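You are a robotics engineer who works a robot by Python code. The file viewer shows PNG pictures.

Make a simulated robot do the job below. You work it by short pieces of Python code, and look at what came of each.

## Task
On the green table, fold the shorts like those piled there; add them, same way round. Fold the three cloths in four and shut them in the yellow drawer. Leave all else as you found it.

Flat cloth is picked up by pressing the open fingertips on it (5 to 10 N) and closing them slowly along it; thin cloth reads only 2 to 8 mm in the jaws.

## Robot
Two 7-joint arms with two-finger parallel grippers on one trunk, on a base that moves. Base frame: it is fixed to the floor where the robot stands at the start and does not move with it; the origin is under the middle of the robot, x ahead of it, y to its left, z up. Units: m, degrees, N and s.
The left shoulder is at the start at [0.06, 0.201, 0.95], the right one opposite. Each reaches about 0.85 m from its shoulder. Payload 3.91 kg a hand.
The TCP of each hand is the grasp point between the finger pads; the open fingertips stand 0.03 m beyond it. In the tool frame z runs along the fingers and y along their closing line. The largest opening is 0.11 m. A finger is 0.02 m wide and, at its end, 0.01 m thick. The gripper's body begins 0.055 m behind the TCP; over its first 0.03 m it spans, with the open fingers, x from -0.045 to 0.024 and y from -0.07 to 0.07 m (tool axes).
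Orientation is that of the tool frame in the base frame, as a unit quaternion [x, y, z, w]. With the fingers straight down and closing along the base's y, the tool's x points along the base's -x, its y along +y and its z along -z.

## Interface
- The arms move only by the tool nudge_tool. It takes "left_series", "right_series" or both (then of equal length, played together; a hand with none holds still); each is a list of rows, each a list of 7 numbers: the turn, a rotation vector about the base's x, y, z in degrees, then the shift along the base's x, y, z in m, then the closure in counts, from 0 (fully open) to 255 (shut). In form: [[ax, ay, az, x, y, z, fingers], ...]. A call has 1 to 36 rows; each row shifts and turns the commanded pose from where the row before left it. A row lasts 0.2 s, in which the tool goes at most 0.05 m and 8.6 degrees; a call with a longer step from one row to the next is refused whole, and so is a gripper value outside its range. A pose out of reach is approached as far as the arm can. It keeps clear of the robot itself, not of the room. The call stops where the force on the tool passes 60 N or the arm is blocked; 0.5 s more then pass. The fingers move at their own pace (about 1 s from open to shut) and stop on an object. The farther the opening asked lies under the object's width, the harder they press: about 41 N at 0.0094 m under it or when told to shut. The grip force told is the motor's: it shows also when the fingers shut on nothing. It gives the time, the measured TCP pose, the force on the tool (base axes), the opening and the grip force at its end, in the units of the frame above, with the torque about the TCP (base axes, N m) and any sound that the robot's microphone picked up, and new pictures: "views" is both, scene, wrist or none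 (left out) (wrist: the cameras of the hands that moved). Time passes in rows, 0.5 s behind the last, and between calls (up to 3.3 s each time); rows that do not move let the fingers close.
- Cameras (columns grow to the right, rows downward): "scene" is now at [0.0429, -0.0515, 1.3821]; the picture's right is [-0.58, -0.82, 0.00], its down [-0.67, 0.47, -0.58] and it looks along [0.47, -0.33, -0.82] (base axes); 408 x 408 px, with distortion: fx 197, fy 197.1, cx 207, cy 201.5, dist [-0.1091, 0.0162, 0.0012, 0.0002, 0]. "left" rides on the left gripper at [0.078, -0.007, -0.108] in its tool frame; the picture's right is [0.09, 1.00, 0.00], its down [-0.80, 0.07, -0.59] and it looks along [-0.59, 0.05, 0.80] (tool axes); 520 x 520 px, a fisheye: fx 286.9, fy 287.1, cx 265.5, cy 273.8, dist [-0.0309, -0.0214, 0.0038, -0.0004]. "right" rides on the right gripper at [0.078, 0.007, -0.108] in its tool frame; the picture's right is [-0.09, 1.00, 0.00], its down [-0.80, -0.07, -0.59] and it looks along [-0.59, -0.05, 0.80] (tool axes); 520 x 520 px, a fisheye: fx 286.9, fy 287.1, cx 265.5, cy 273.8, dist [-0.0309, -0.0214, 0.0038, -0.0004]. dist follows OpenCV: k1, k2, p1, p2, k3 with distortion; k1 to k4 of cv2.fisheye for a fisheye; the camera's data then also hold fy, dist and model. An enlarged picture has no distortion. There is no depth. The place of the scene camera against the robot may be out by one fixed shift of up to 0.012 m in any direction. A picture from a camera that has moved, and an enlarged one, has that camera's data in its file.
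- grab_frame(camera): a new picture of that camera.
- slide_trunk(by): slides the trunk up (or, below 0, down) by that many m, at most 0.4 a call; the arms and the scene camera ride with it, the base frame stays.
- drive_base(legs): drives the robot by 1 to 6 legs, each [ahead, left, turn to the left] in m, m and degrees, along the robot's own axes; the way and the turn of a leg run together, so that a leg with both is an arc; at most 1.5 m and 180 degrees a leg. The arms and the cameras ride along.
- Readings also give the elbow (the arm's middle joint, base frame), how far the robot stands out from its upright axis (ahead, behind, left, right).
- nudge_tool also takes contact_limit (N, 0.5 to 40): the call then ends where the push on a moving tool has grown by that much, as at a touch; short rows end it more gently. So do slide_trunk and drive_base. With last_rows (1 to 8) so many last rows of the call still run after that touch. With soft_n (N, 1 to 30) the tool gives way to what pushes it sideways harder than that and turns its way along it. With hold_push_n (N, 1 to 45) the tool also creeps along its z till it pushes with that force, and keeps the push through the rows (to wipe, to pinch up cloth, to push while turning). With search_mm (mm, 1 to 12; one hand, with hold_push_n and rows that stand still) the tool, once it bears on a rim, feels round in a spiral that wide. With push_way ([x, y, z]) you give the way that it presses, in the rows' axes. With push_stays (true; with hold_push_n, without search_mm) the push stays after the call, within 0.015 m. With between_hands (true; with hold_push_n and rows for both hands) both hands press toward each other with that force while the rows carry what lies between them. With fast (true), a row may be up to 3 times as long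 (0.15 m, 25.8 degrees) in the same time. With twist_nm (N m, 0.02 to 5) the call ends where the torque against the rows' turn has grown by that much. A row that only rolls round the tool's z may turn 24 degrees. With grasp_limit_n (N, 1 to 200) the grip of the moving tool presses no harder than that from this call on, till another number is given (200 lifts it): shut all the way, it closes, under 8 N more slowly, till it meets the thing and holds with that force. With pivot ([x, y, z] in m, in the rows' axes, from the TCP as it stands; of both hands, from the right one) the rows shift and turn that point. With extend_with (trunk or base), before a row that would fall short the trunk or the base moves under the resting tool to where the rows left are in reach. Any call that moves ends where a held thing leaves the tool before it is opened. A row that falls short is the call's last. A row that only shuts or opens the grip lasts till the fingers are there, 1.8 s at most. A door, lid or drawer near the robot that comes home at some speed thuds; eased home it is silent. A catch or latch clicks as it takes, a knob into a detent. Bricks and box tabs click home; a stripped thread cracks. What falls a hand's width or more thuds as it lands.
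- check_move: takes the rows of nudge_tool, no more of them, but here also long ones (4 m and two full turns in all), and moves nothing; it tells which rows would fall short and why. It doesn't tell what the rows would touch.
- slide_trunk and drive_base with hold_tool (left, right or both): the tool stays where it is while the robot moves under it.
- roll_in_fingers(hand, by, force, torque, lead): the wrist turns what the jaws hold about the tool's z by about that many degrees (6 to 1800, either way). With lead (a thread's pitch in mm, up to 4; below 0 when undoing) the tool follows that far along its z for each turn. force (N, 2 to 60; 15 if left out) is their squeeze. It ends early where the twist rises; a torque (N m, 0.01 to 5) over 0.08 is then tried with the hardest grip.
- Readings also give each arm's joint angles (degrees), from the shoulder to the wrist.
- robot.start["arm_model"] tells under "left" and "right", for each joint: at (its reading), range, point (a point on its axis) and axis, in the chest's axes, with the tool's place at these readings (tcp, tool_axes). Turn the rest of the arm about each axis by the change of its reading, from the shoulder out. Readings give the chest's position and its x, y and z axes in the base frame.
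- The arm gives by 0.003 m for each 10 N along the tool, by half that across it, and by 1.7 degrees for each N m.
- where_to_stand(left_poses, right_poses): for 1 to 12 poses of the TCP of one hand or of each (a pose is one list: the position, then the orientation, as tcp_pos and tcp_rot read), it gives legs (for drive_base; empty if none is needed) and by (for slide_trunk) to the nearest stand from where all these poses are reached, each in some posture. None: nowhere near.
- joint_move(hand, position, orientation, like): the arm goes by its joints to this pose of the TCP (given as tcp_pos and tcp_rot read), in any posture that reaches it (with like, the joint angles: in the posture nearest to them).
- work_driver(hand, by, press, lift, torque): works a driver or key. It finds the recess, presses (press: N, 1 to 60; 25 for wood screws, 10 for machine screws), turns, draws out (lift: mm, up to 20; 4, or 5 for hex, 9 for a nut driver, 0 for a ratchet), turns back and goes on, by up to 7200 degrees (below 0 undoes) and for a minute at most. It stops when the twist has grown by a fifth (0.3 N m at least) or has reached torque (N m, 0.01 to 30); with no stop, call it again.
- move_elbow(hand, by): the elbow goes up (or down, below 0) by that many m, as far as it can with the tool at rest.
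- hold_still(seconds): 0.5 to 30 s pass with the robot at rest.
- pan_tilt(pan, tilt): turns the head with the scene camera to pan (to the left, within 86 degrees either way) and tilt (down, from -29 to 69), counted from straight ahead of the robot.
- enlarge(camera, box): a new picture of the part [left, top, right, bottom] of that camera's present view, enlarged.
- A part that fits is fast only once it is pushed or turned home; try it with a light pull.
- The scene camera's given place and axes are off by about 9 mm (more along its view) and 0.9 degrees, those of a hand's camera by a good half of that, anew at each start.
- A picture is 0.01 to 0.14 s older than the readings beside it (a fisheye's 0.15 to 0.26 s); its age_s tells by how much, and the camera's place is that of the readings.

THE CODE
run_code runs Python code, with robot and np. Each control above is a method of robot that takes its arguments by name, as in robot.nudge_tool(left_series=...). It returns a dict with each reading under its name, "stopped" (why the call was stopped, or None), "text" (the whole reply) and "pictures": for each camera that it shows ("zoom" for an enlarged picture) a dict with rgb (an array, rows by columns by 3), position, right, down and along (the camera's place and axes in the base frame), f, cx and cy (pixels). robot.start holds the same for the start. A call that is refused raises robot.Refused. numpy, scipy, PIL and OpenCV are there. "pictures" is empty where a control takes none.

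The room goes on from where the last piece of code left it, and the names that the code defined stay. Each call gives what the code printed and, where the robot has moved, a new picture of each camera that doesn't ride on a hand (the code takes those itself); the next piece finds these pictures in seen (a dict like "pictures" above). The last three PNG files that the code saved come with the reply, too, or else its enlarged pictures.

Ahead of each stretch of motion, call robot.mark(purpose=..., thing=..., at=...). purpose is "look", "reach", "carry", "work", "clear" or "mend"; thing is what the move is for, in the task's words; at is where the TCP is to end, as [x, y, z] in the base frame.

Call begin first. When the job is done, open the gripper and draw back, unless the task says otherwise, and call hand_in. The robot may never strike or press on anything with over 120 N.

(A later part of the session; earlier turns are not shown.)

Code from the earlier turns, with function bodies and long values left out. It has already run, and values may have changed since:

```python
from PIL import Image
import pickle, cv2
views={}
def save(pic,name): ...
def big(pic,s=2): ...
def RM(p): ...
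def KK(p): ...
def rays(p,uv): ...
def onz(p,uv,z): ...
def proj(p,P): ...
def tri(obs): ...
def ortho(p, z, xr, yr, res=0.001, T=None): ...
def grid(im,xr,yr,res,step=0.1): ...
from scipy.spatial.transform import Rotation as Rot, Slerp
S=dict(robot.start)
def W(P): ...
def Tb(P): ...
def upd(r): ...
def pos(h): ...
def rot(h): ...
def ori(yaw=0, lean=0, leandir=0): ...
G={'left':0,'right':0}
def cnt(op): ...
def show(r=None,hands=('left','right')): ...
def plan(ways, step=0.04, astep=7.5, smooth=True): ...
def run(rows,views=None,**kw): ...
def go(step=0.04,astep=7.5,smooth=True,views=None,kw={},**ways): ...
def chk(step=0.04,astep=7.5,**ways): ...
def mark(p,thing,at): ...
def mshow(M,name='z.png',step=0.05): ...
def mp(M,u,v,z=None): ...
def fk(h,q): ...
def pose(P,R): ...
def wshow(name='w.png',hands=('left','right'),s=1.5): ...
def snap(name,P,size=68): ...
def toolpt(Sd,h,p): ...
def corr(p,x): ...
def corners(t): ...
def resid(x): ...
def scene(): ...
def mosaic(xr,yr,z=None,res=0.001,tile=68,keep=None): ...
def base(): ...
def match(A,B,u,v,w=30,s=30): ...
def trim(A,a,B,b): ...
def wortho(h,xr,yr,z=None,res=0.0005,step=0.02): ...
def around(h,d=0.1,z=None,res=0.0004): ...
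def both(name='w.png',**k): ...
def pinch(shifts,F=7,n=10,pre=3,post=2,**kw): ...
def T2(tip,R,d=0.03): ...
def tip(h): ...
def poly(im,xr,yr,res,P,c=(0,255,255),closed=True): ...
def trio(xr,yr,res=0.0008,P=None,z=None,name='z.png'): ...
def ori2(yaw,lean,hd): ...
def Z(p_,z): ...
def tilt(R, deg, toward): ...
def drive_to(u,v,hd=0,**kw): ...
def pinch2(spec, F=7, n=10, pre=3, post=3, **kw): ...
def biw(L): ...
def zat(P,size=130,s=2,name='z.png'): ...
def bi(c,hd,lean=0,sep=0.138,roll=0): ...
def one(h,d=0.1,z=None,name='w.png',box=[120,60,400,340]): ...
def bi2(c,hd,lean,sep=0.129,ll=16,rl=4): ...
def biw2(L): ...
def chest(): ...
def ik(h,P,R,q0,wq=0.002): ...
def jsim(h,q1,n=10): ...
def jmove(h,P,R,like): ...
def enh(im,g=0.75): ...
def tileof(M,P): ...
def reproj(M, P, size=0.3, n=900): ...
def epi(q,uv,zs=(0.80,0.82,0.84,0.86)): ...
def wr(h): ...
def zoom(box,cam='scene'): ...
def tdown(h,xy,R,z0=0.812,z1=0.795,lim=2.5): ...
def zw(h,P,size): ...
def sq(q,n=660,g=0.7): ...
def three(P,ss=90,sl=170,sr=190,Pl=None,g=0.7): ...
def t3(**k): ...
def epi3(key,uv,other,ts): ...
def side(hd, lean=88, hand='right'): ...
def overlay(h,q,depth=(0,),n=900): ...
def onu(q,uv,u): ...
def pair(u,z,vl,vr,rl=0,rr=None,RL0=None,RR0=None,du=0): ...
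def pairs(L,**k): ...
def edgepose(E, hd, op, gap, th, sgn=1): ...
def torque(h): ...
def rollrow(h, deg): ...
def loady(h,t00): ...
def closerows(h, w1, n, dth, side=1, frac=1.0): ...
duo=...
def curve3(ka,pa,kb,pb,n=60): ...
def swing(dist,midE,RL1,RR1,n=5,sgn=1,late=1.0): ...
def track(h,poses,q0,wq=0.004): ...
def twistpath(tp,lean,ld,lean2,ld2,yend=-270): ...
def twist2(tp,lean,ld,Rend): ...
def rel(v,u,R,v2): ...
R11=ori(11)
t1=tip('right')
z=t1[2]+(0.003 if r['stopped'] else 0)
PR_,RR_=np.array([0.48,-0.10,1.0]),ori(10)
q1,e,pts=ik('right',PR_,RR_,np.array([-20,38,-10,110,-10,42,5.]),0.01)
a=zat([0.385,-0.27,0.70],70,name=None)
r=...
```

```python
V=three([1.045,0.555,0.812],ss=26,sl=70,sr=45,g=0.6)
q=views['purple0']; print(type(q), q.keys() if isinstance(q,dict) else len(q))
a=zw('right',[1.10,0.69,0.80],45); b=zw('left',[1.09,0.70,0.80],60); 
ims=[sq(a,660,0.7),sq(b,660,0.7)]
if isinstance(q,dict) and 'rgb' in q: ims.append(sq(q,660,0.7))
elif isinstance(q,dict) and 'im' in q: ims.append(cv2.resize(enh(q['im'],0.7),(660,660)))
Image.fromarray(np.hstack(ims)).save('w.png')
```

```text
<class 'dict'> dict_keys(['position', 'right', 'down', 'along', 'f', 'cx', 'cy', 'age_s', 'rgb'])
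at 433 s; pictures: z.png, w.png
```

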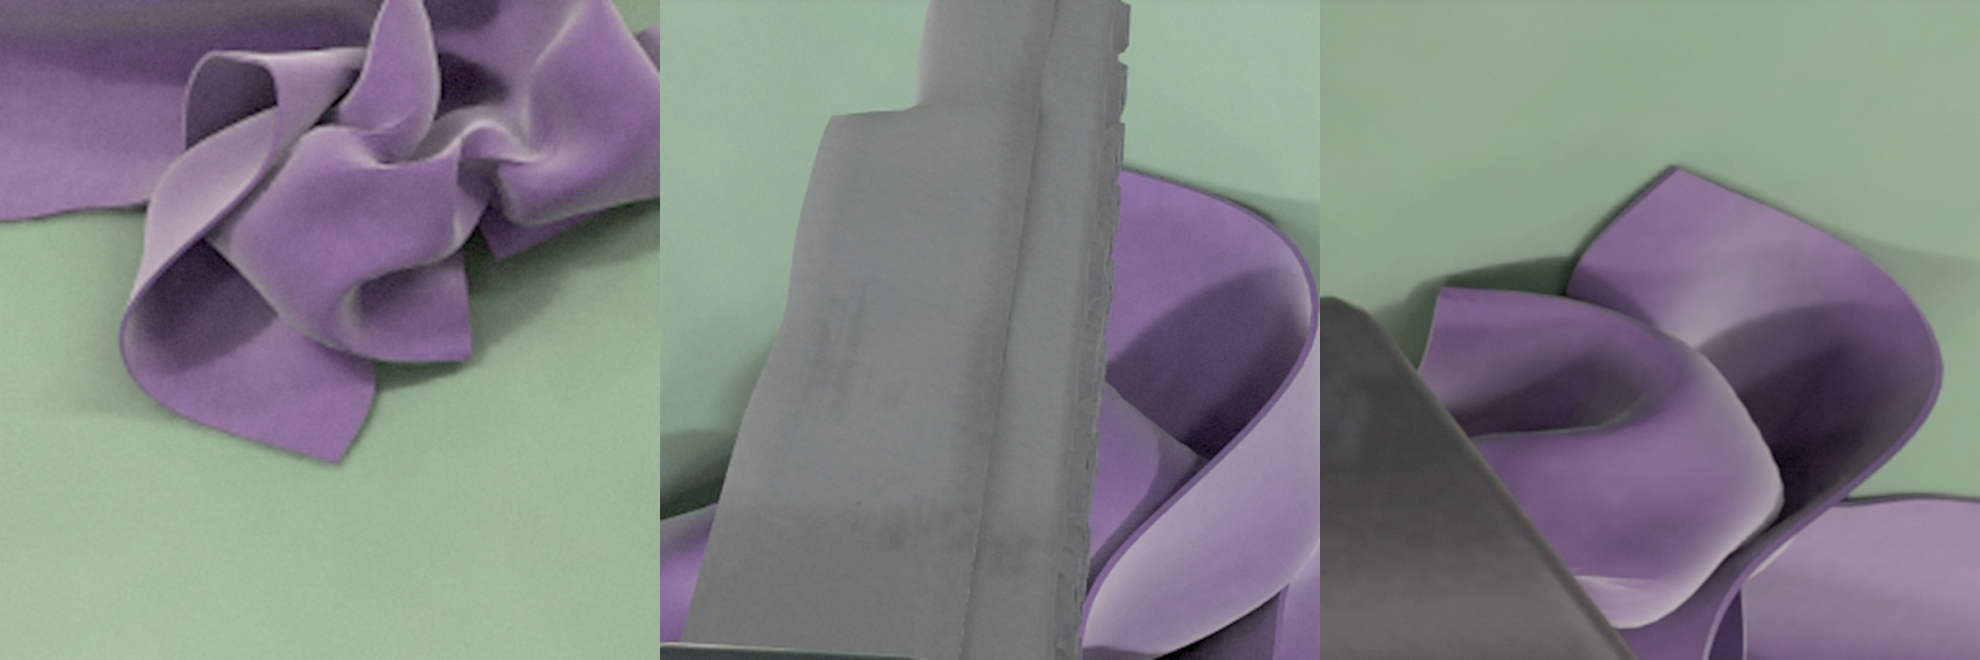

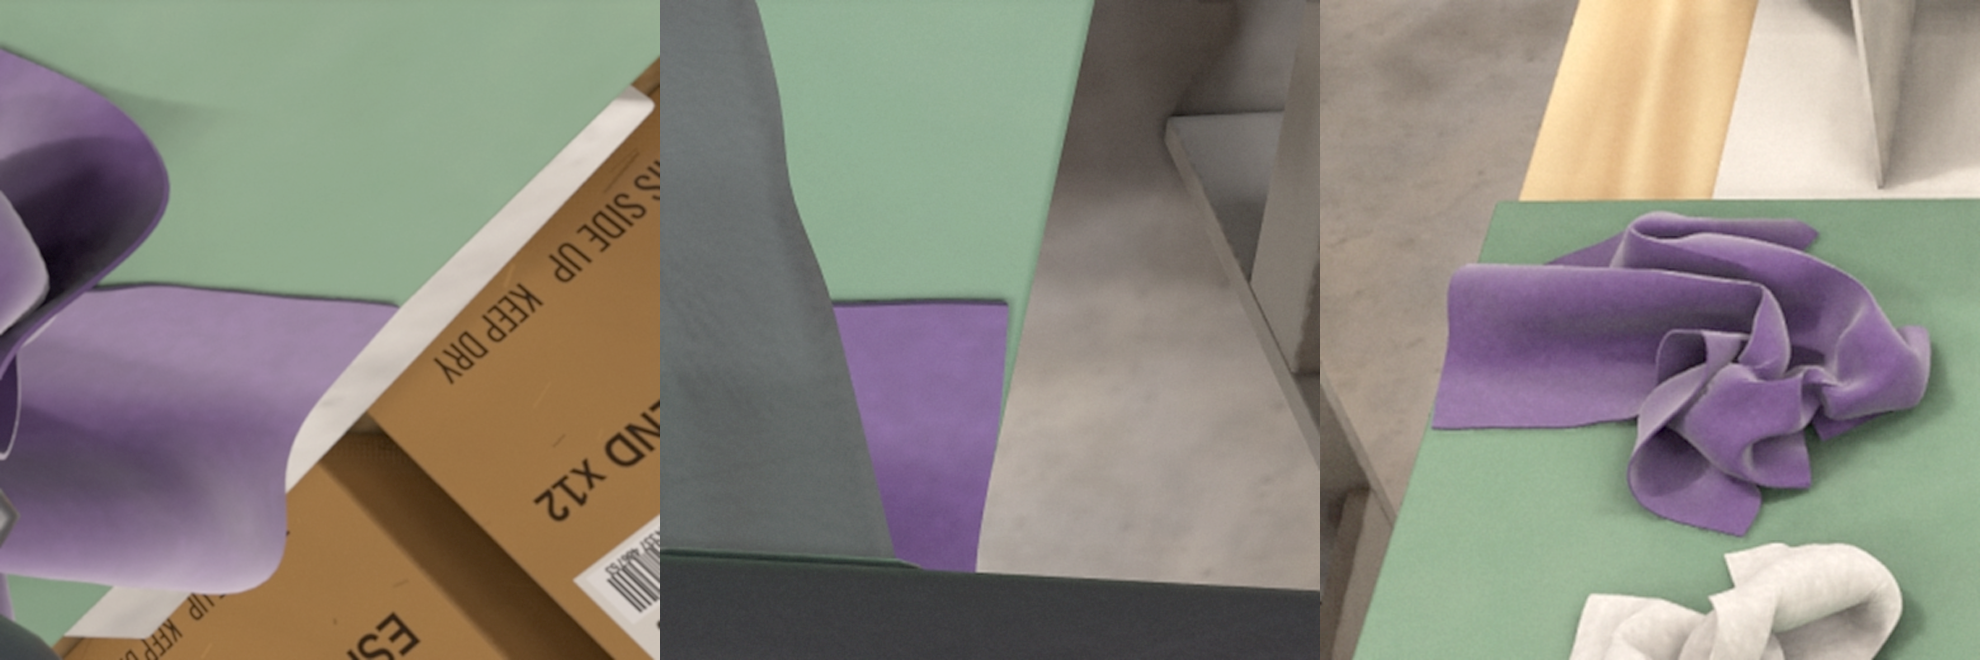

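```python
P1=t3(s=(340,463),r=(1677,167)); P2=t3(s=(470,358),r=(1442,290))
c=curve3('s',[(420,362),(380,360),(340,350),(300,332),(260,298),(215,248)],'r',[(1442,290),(1530,292),(1610,312),(1680,345),(1730,395),(1770,455),(1783,510)])
V3=views['V3']
for uv in [(340,463),(260,440),(180,415),(140,385),(360,425),(375,385)]:
    print(uv,Tb(onz(V3[0],np.array(uv)*V3[0]['rgb'].shape[0]/660,0.8025)).round(4))
for uv in [(1677,167),(1770,215),(1860,255),(1620,220),(1575,270)]:
    print(uv,Tb(onz(V3[2],(np.array(uv)-[1320,0])*V3[2]['rgb'].shape[0]/660,0.8025)).round(4))
def asif(P,b,hd):  # where a T point would lie, seen from the present stand, if the base stood at b
    (bu,bv),a=base(); d=Rot.from_euler('z',a-hd,degrees=True).apply(np.array([P[0]-b[0],P[1]-b[1],0]))
    return np.array([bu+d[0],bv+d[1],P[2]]),a-hd
for b,hd in (((0.52,0.32),0),((0.52,0.32),8),((0.51,0.31),10)):
    p,dy=asif([1.037,0.561,0.80],b,hd)
    print(b,hd,chk(0.05,8,right=[T2(p+[0,0,0.06],ori(115+dy)),T2(p,ori(115+dy))])[:150])
```

```text
[1.0123 0.5482 0.8101] [0.0022 0.0022]
[1.0401 0.5227 0.811 ] [0.0022 0.0022]
(420, 362) [1533.  293.] [1.035  0.5322 0.8168] 0.002
(380, 360) [1533.  293.] [1.0446 0.5454 0.8042] 0.0026
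(340, 350) [1533.  293.] [1.0558 0.5594 0.7911] 0.0022
(300, 332) [1533.  293.] [1.0686 0.5744 0.7774] 0.0009
(260, 298) [1692.  357.] [1.0535 0.5732 0.812 ] 0.0
(215, 248) [1755.  433.] [1.061  0.5825 0.8215] 0.0001
(340, 463) [[1.0146 0.5506 0.8025]]
(260, 440) [[1.0208 0.5698 0.8025]]
(180, 415) [[1.0276 0.5892 0.8025]]
(140, 385) [[1.0358 0.5999 0.8025]]
(360, 425) [[1.0249 0.5477 0.8025]]
(375, 385) [[1.0358 0.546  0.8025]]
(1677, 167) [[1.0205 0.5575 0.8025]]
(1770, 215) [[1.0292 0.5791 0.8025]]
(1860, 255) [[1.0364 0.5998 0.8025]]
(1620, 220) [[1.0323 0.5543 0.8025]]
(1575, 270) [[1.0436 0.5526 0.8025]]
(0.52, 0.32) 0 every row is in reach
(0.52, 0.32) 8 every row is in reach
(0.51, 0.31) 10 every row is in reach
at 433 s; pictures: scene
```

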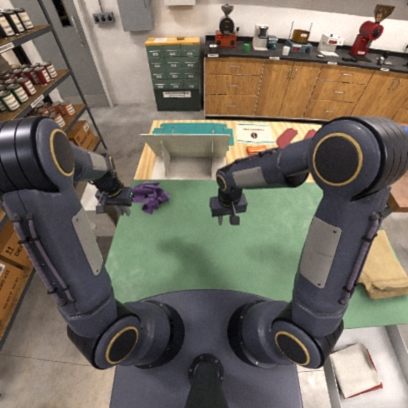

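```python
dg=np.array([np.cos(np.radians(30)),np.sin(np.radians(30)),0]); P1=np.array([1.015,0.551,0.8025]); RP=ori(120); RQ=ori(-135)
mark('reach','purple cloth',list(T2(P1+dg*0.018+[0,0,0.035],RP)[0]))
r=drive_to(0.52,0.32,6); show(r)
wr_=[T2([0.99,0.44,0.93],ori(80))+(cnt(0.013),),T2(P1+dg*0.016+[0,-0.003,0.06],RP),T2(P1+dg*0.017+[0,0,0.032],RP)]
wl=[T2([1.0,0.74,0.97],ori(-70))+(cnt(0.026),),T2([1.06,0.775,0.95],ori(-125)),T2([1.065,0.775,0.945],RQ)]
t=chk(0.04,7.5,left=wl,right=wr_); print(t)
if t.startswith('every') and not r['stopped']:
    r=go(left=wl,right=wr_,step=[0.04,0.035,0.015]); show(r)
    trio((0.98,1.13),(0.50,0.65),res=0.00024,z=0.8025)
```

```text
left pos [0.9232 0.6567 1.0088] z [-0.  0. -1.] y [-0.02  1.    0.  ] F [-0.   0.1  0.1] open 0.0138 grip 0.0 q [-26.3, 32.6, -47.0, 105.6, 5.1, 45.4, -23.2]
right pos [0.9324 0.2913 0.9996] z [-0.  0. -1.] y [-0.27  0.96  0.  ] F [-0.7 -0.1  0.2] open 0.0278 grip 0.2 q [-34.5, 36.6, -15.0, 109.5, -14.0, 43.3, 22.9]
t 434.1 base [0.521 0.318] -7.3 chest z 1.138 out [0.49, 0.29, 0.35, 0.3]
every row is in reach
left pos [1.0654 0.7744 0.9759] z [-0.   -0.01 -1.  ] y [ 0.71 -0.71  0.  ] F [-0.1  0.3 -0.1] open 0.0257 grip 0.1 q [14.2, 50.6, -7.0, 59.4, -14.8, 64.6, -153.7]
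right pos [1.0299 0.5588 0.865 ] z [-0. -0. -1.] y [-0.87 -0.5   0.  ] F [-0.4 -0.4 -0.1] open 0.0127 grip 0.1 q [-31.8, 90.2, 12.3, 39.2, -32.1, 66.3, -63.5]
t 439.1 base [0.521 0.318] -7.3 chest z 1.1374 out [0.67, 0.29, 0.48, 0.3]
NOTE: ["left joints allow a turn about the tool's z of: [20.0, -360.0]", "right joints allow a turn about the tool's z of: [250.0, -110.0]"]
at 439 s; pictures: scene, z.png
```

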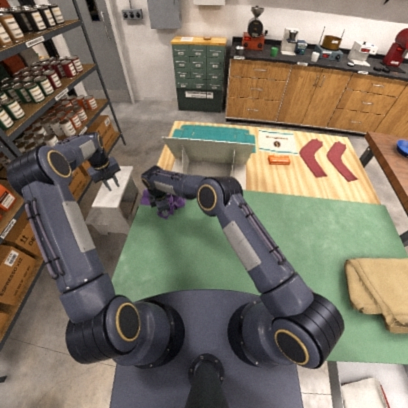

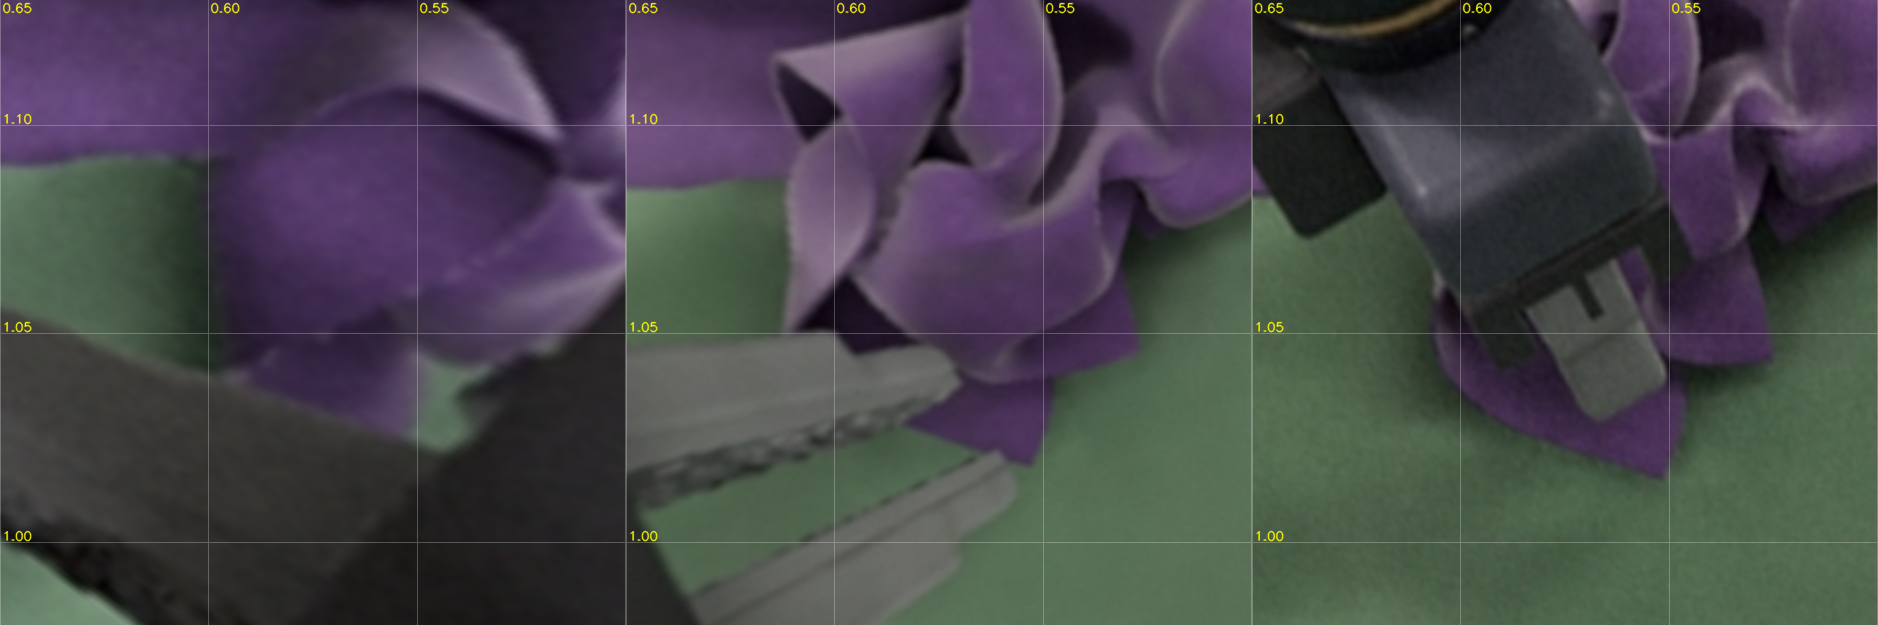

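```python
P1=np.array([1.0175,0.552,0.8025]); cP=P1+dg*0.0245
mark('reach','purple cloth',list(T2(cP,RP)[0]))
r=go(right=[T2(P1+dg*0.006+[0,0,0.012],RP),T2(P1+dg*0.007+[0,0,0.0045],RP),T2(cP+[0,0,0.004],RP)+(cnt(0.026),),T2(cP+[0,0,0.004],RP)],step=[0.012,0.008,0.005,0.005],smooth=False); print(tip('right'))
t00=torque('right').copy()
r=go(right=[T2(cP-[0,0,0.007],RP)],step=0.003,smooth=False,kw=dict(contact_limit=2.5)); show(r,('right',)); print(tip('right'))
V=three([1.04,0.565,0.81],ss=26,sl=70,sr=150,g=0.55)
```

```text
[1.03849029 0.56353715 0.80660006]
STOPPED: stopped in row 3 (right hand): the force on the tool changed by as much as was asked; the commanded pose now lies on the row's line, as far along as the tool got
right pos [1.0389 0.5641 0.8332] z [-0.  0. -1.] y [-0.86 -0.5  -0.  ] F [-0.6 -0.2  0.9] open 0.0257 grip 0.0 q [-31.4, 96.5, 12.3, 31.3, -32.0, 66.8, -66.4]
t 442.0 base [0.521 0.318] -7.3 chest z 1.1374 out [0.67, 0.29, 0.48, 0.3]
NOTE: ["right joints allow a turn about the tool's z of: [250.0, -110.0]", "stopped in row 3 (right hand): the force on the tool changed by as much as was asked; the commanded pose now lies on the row's line, as far along as the tool got"]
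[1.03888336 0.56419524 0.80320012]
at 442 s; pictures: scene, z.png
```

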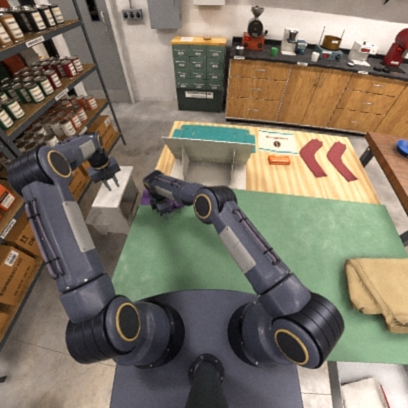

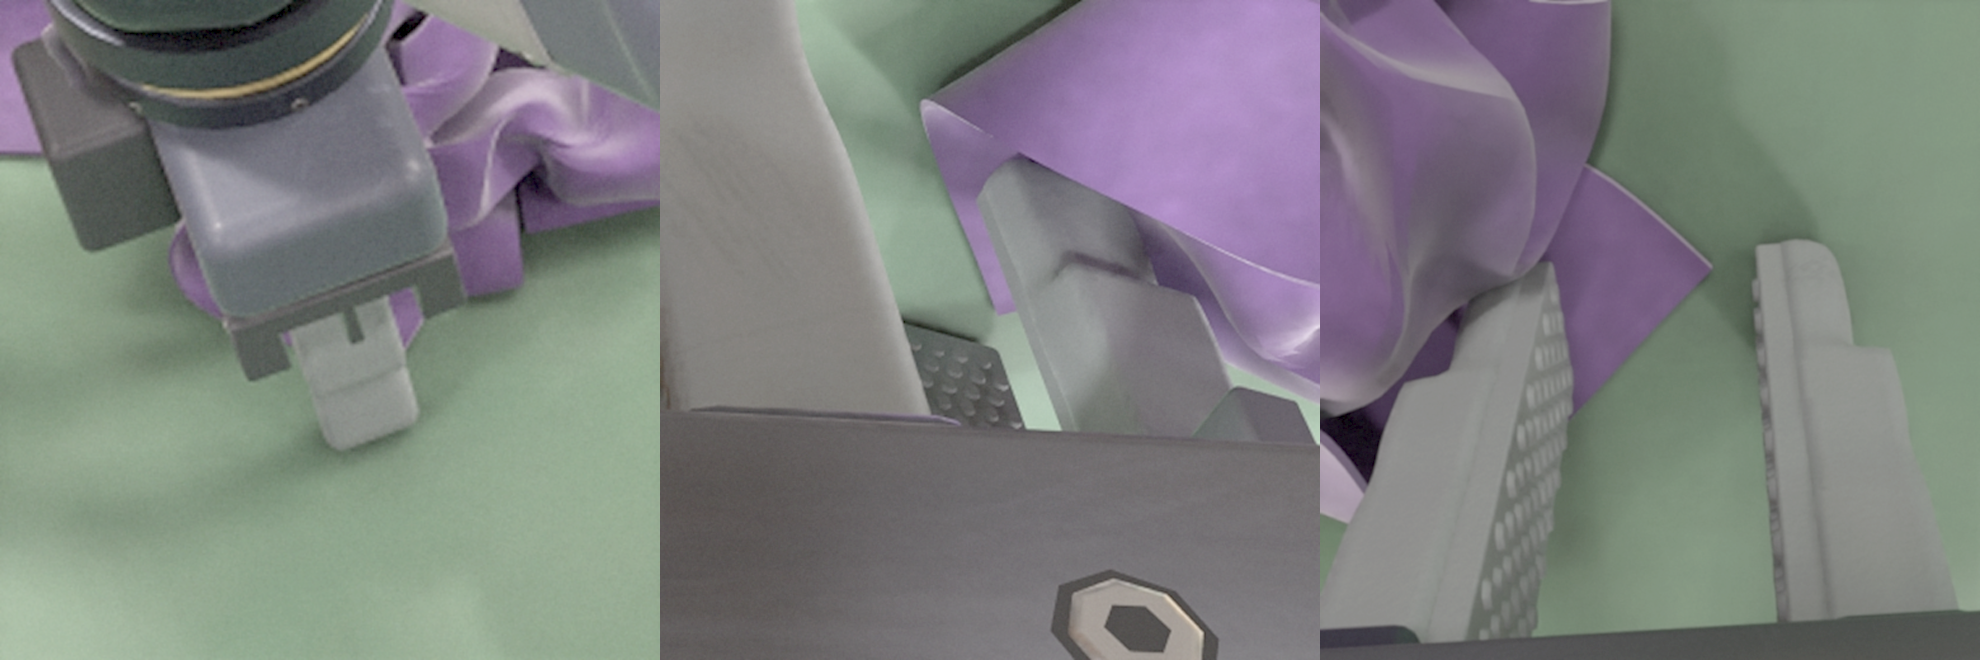

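```python
t1=tip('right'); inner=t1+dg*0.018
dg2=np.array([np.cos(np.radians(39)),np.sin(np.radians(39)),0]); RP2=tilt(ori(129),2.3,39)
mark('work','purple cloth',list(T2(inner-dg2*0.018,RP2)[0]))
r=go(right=[T2(inner-dg2*0.018+[0,0,0.0003],RP2)],step=0.003,astep=4,smooth=False)
z=[0,0,0,0,0,0,G['right']]
r=run({'right':[z]*5},hold_push_n=9,push_way=[0,0,-1]); show(r,('right',)); print(tip('right'),'loady',loady('right',t00))
V=three([1.04,0.565,0.81],ss=26,sl=70,sr=150,g=0.55)
```

```text
right pos [1.0395 0.5616 0.8321] z [ 0.03  0.03 -1.  ] y [-0.78 -0.63 -0.04] F [-3.5 -2.3  8.3] open 0.0259 grip 0.9 q [-30.6, 94.3, 12.5, 36.4, -33.9, 62.2, -73.2]
t 444.0 base [0.521 0.318] -7.3 chest z 1.1374 out [0.67, 0.29, 0.48, 0.3]
NOTE: ["right joints allow a turn about the tool's z of: [260.0, -100.0]"]
[1.04047527 0.56234133 0.80212461] loady -0.0071530084338988454
at 444 s; pictures: scene, z.png
```

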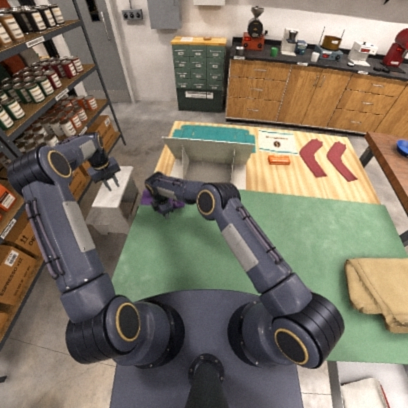

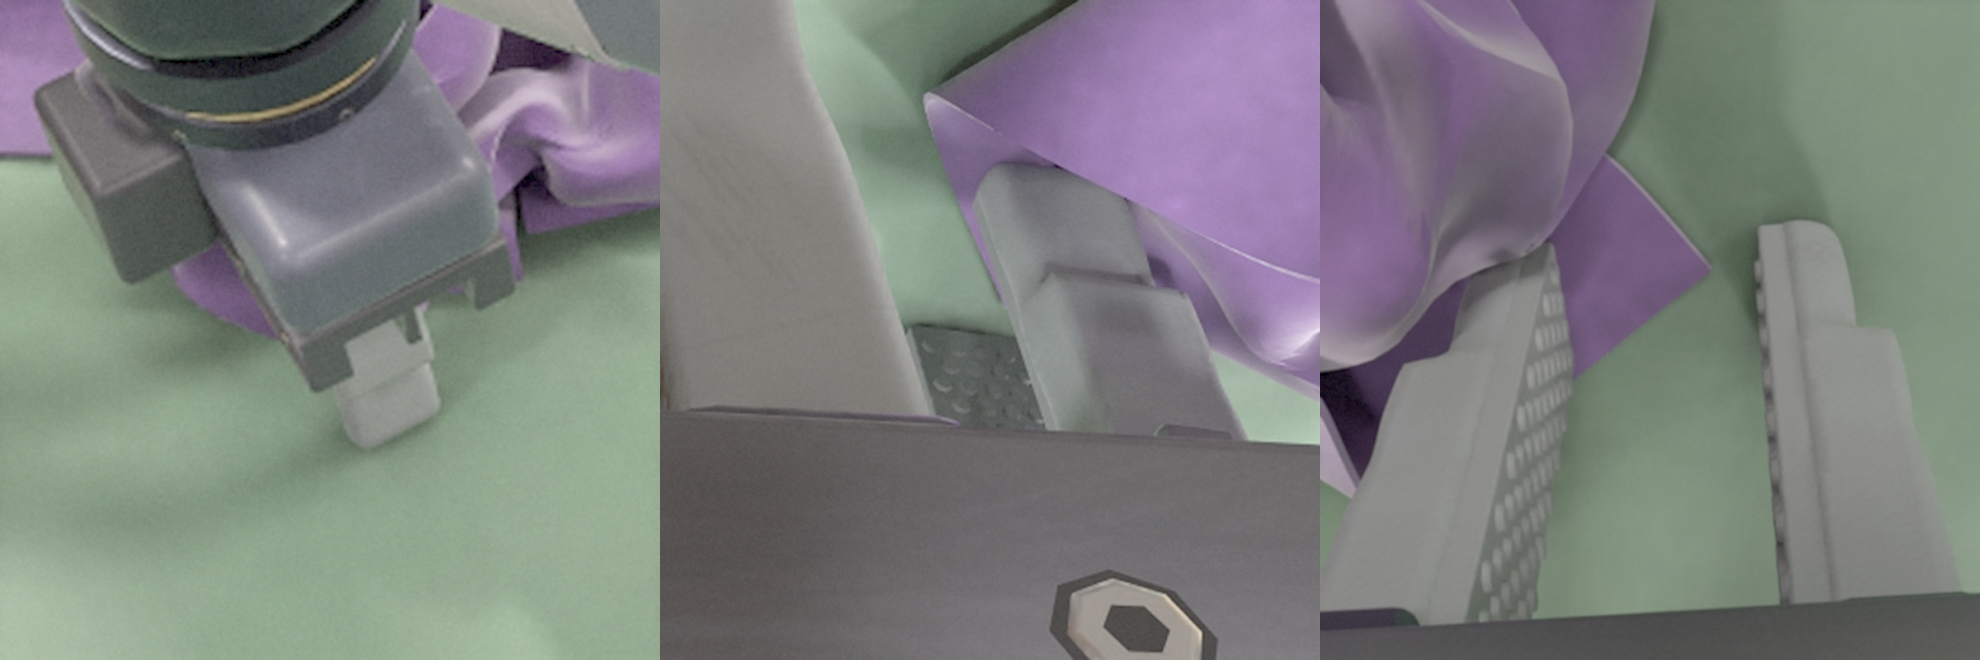

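```python
rows=closerows('right',0.012,5,1.8,side=-1); r=run({'right':rows+[[0,0,0,0,0,0,rows[-1][6]]]},hold_push_n=8,push_way=[0,0,-1]); show(r,('right',)); print(tip('right'),'loady',loady('right',t00))
V=three([1.045,0.568,0.81],ss=26,sl=70,sr=130,g=0.55)
```

```text
right pos [1.0433 0.5644 0.8323] z [ 0.05  0.04 -1.  ] y [-0.78 -0.63 -0.07] F [-4.7 -4.6  8.8] open 0.0127 grip 2.6 q [-30.7, 94.2, 12.2, 36.7, -34.3, 60.6, -72.8]
t 445.4 base [0.521 0.318] -7.3 chest z 1.1374 out [0.67, 0.29, 0.48, 0.3]
NOTE: ["right joints allow a turn about the tool's z of: [260.0, -100.0]"]
[1.04485938 0.56560724 0.80236545] loady -0.0006969878053787188
at 445 s; pictures: scene, z.png
```

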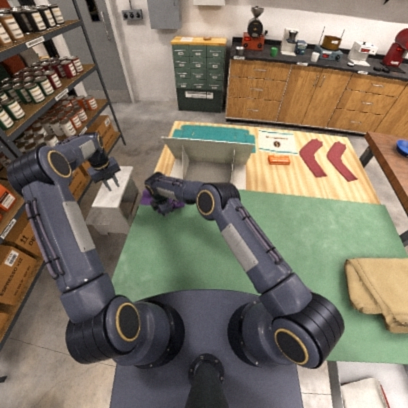

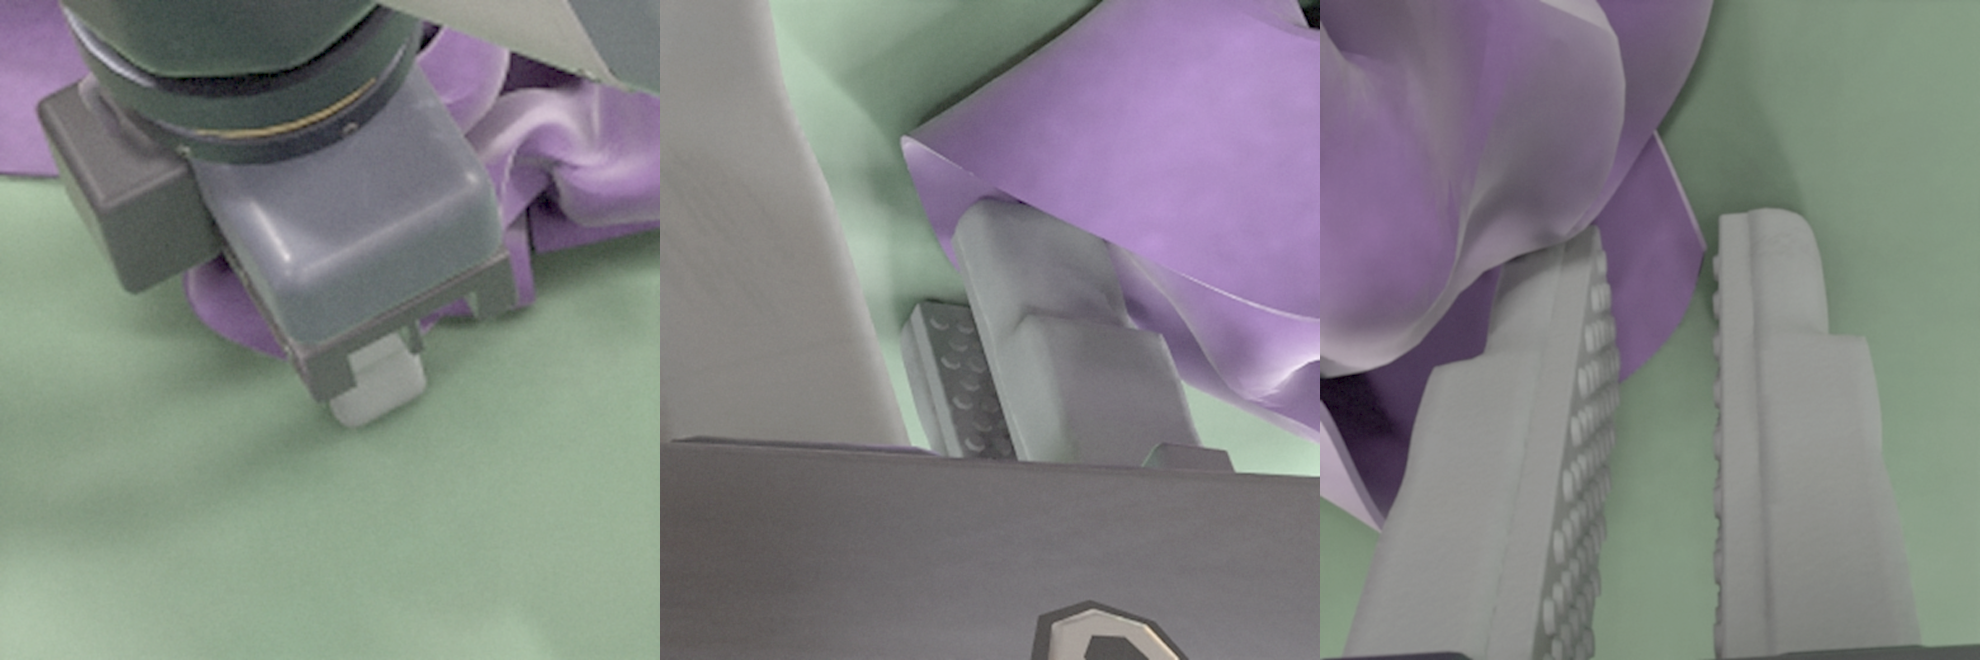

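```python
rows=closerows('right',0,4,2.0,side=-1,frac=0.7); r=run({'right':rows+[[0,0,0,0,0,0,255.]]*3},hold_push_n=6,push_way=[0,0,-1]); print(S['right_opening'],S['right_finger_force'],Tb(S['right_ft_force']))
t1=tip('right'); R_=rot('right')
r=go(right=[T2(t1+[0,0,0.002],R_),T2(t1+[0,0,0.002],R_),T2(t1+[0,0,0.002],R_),T2(t1-dg2*0.008+[0,0,0.016],R_)],step=0.006,smooth=False); show(r,('right',))
V=three(tip('right'),ss=26,sl=70,sr=130,g=0.55)
```

```text
0.0019 15.2 [-1.55965072 -0.78580509  5.7       ]
right pos [1.0395 0.561  0.8461] z [ 0.08  0.07 -0.99] y [-0.77 -0.63 -0.1 ] F [-0.7 -0.6  0.1] open 0.0019 grip 15.1 q [-30.6, 89.4, 11.4, 44.8, -35.1, 55.8, -70.1]
t 448.6 base [0.521 0.318] -7.3 chest z 1.1374 out [0.67, 0.29, 0.48, 0.3]
NOTE: ["right joints allow a turn about the tool's z of: [270.0, -110.0]"]
at 449 s; pictures: scene, z.png
```

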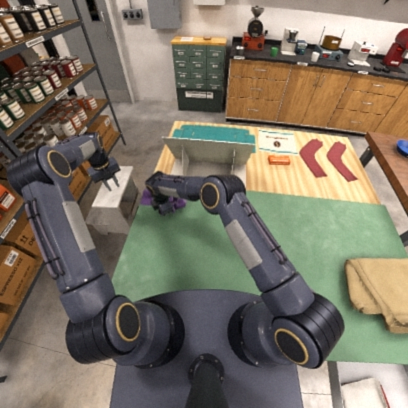

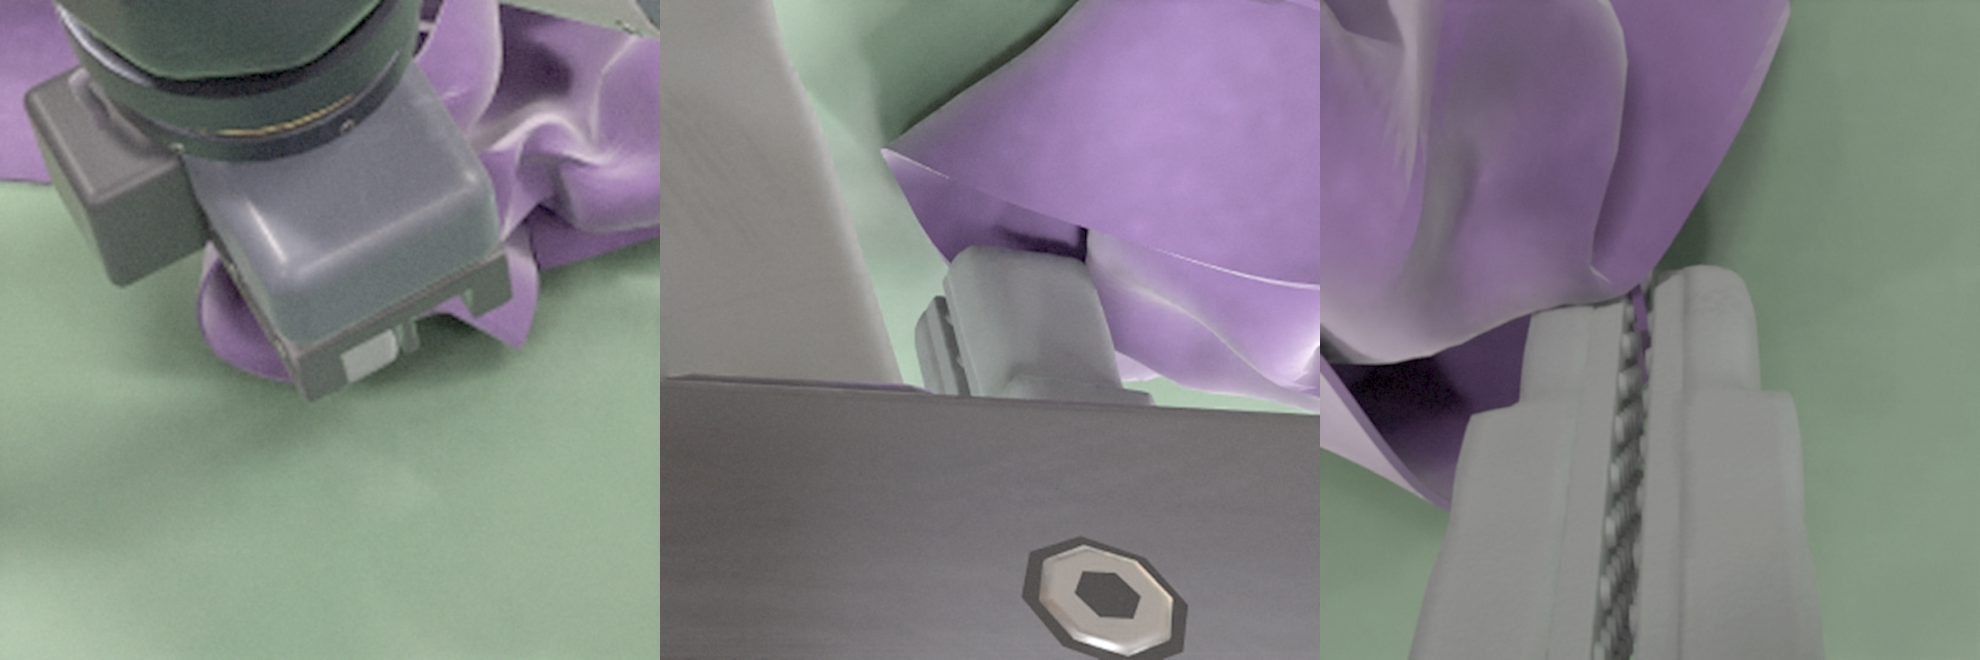

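```python
mark('work','purple cloth',list(T2([0.985,0.50,0.845],ori(115))[0]))
r=go(right=[T2([1.01,0.54,0.83],ori(122)),T2([0.985,0.50,0.845],ori(115))],step=0.012); show(r,('right',))
V=three([1.04,0.58,0.82],ss=62,sl=190,sr=260,g=0.6)
```

```text
right pos [0.9847 0.4994 0.8749] z [ 0.  0. -1.] y [-0.91 -0.42 -0.  ] F [-0.7  0.3 -0.2] open 0.0019 grip 15.8 q [-30.3, 75.6, 8.1, 68.7, -31.9, 51.8, -52.2]
t 450.9 base [0.521 0.318] -7.3 chest z 1.1374 out [0.67, 0.29, 0.48, 0.3]
NOTE: ["right joints allow a turn about the tool's z of: [270.0, -130.0]"]
at 451 s; pictures: scene, z.png
```

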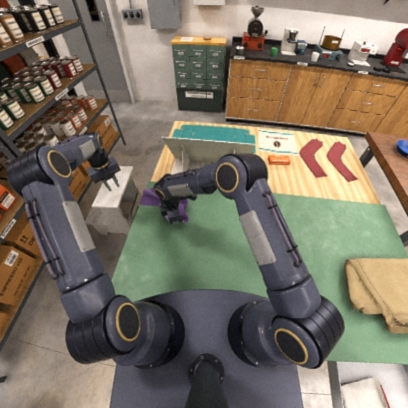

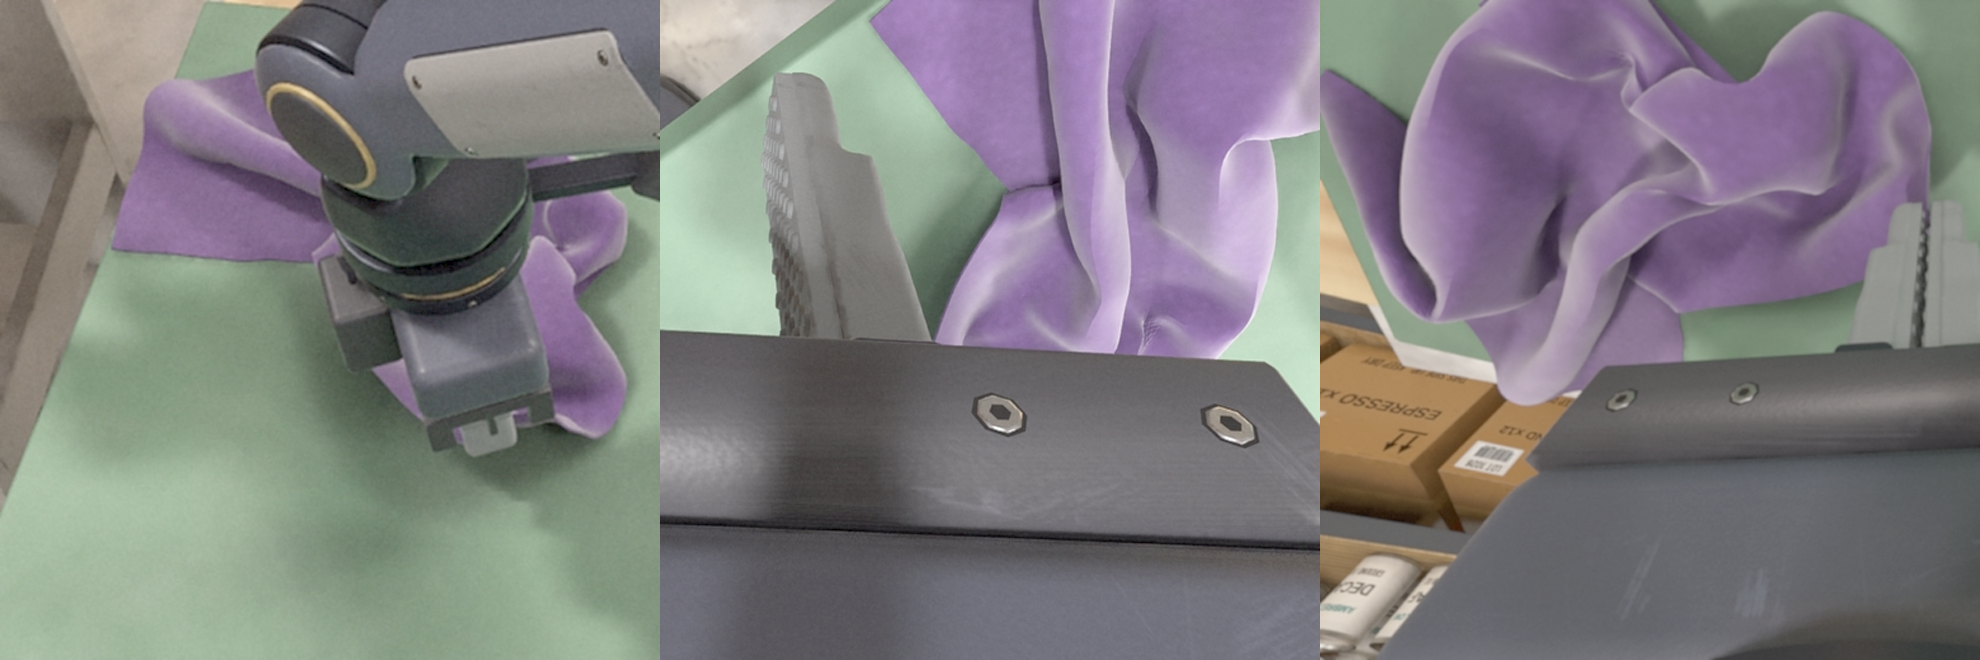

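```python
duo('left',(1.04,1.19),(0.60,0.75),0.8025,res=0.0002,g=0.6)
```

```text
at 451 s; pictures: z.png
```

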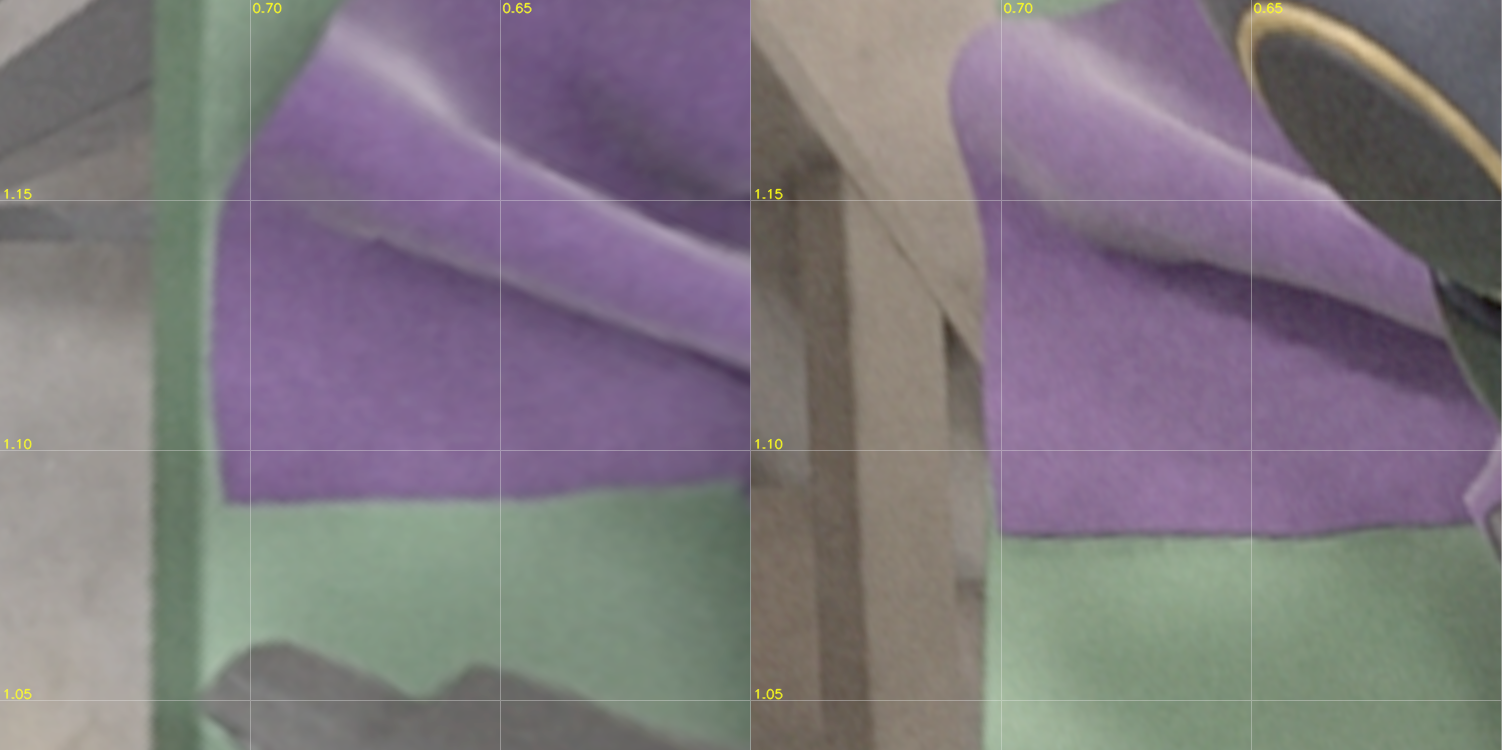

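```python
c,RQ2=edgepose([1.088,0.702],-35,0.026,0.004,2.3,sgn=1)
wl=[T2([c[0]-0.005,c[1]+0.015,0.86],RQ2),T2([c[0],c[1],0.816],RQ2)]
t=chk(0.03,7,left=wl); print(t)
if t.startswith('every'):
    mark('reach','purple cloth',list(T2([c[0],c[1],0.802],RQ2)[0]))
    r=go(left=wl,step=[0.035,0.018]); show(r,('left',)); print(tip('left'))
    duo('left',(1.04,1.19),(0.60,0.75),0.8025,res=0.0002,g=0.6)
```

```text
every row is in reach
left pos [1.0943 0.6974 0.8461] z [ 0.03 -0.02 -1.  ] y [ 0.82 -0.58  0.04] F [-0.1  0.1 -0.1] open 0.0257 grip 0.0 q [10.7, 65.2, -8.1, 60.5, -13.9, 48.9, -136.6]
t 452.5 base [0.521 0.318] -7.3 chest z 1.1374 out [0.68, 0.29, 0.41, 0.3]
NOTE: ["left joints allow a turn about the tool's z of: [50.0, -340.0]"]
[1.09524297 0.69682717 0.81612026]
at 452 s; pictures: scene, z.png
```

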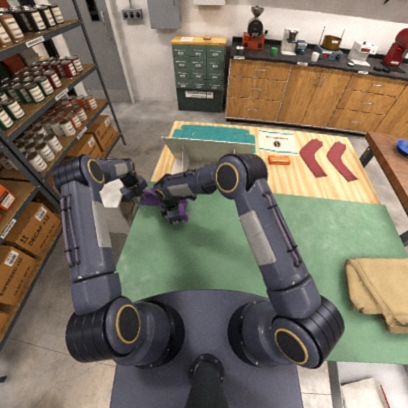

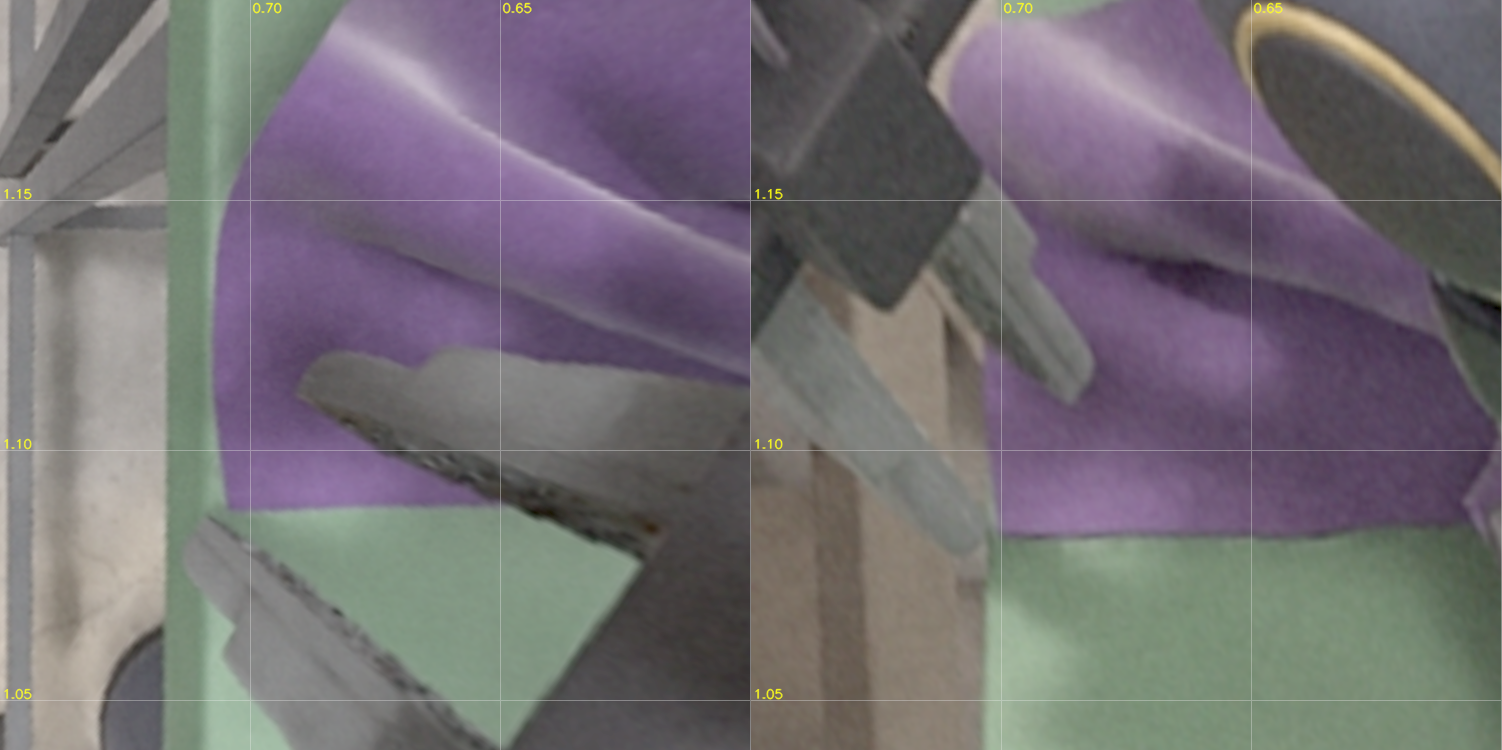

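```python
c,RQ2=edgepose([1.0872,0.7025],-35,0.026,0.004,2.3,sgn=1)
mark('work','purple cloth',list(T2([c[0],c[1],0.802],RQ2)[0]))
t00=torque('left').copy()
r=tdown('left',c,RQ2,z0=0.809); print(tip('left'))
z=[0,0,0,0,0,0,G['left']]
r=run({'left':[z]*4},hold_push_n=9,push_way=[0,0,-1]); show(r,('left',)); print(tip('left'),'loady',loady('left',t00))
a=zw('left',tip('left'),130); b=zat(tip('left'),26,name=None)
Image.fromarray(np.hstack([sq(a,700,0.6),sq(b,700,0.6)])).save('w.png')
```

```text
[1.09457595 0.69671536 0.80162238]
left pos [1.0937 0.6974 0.8313] z [ 0.03 -0.02 -1.  ] y [ 0.82 -0.57  0.04] F [-2.6  0.2  9.5] open 0.0257 grip 0.1 q [11.4, 67.2, -7.9, 59.5, -13.9, 47.9, -136.3]
t 455.0 base [0.521 0.318] -7.3 chest z 1.1375 out [0.68, 0.29, 0.41, 0.3]
NOTE: ["left joints allow a turn about the tool's z of: [50.0, -340.0]"]
[1.09470706 0.69668924 0.80132459] loady 0.00890248986341278
at 455 s; pictures: scene, w.png
```

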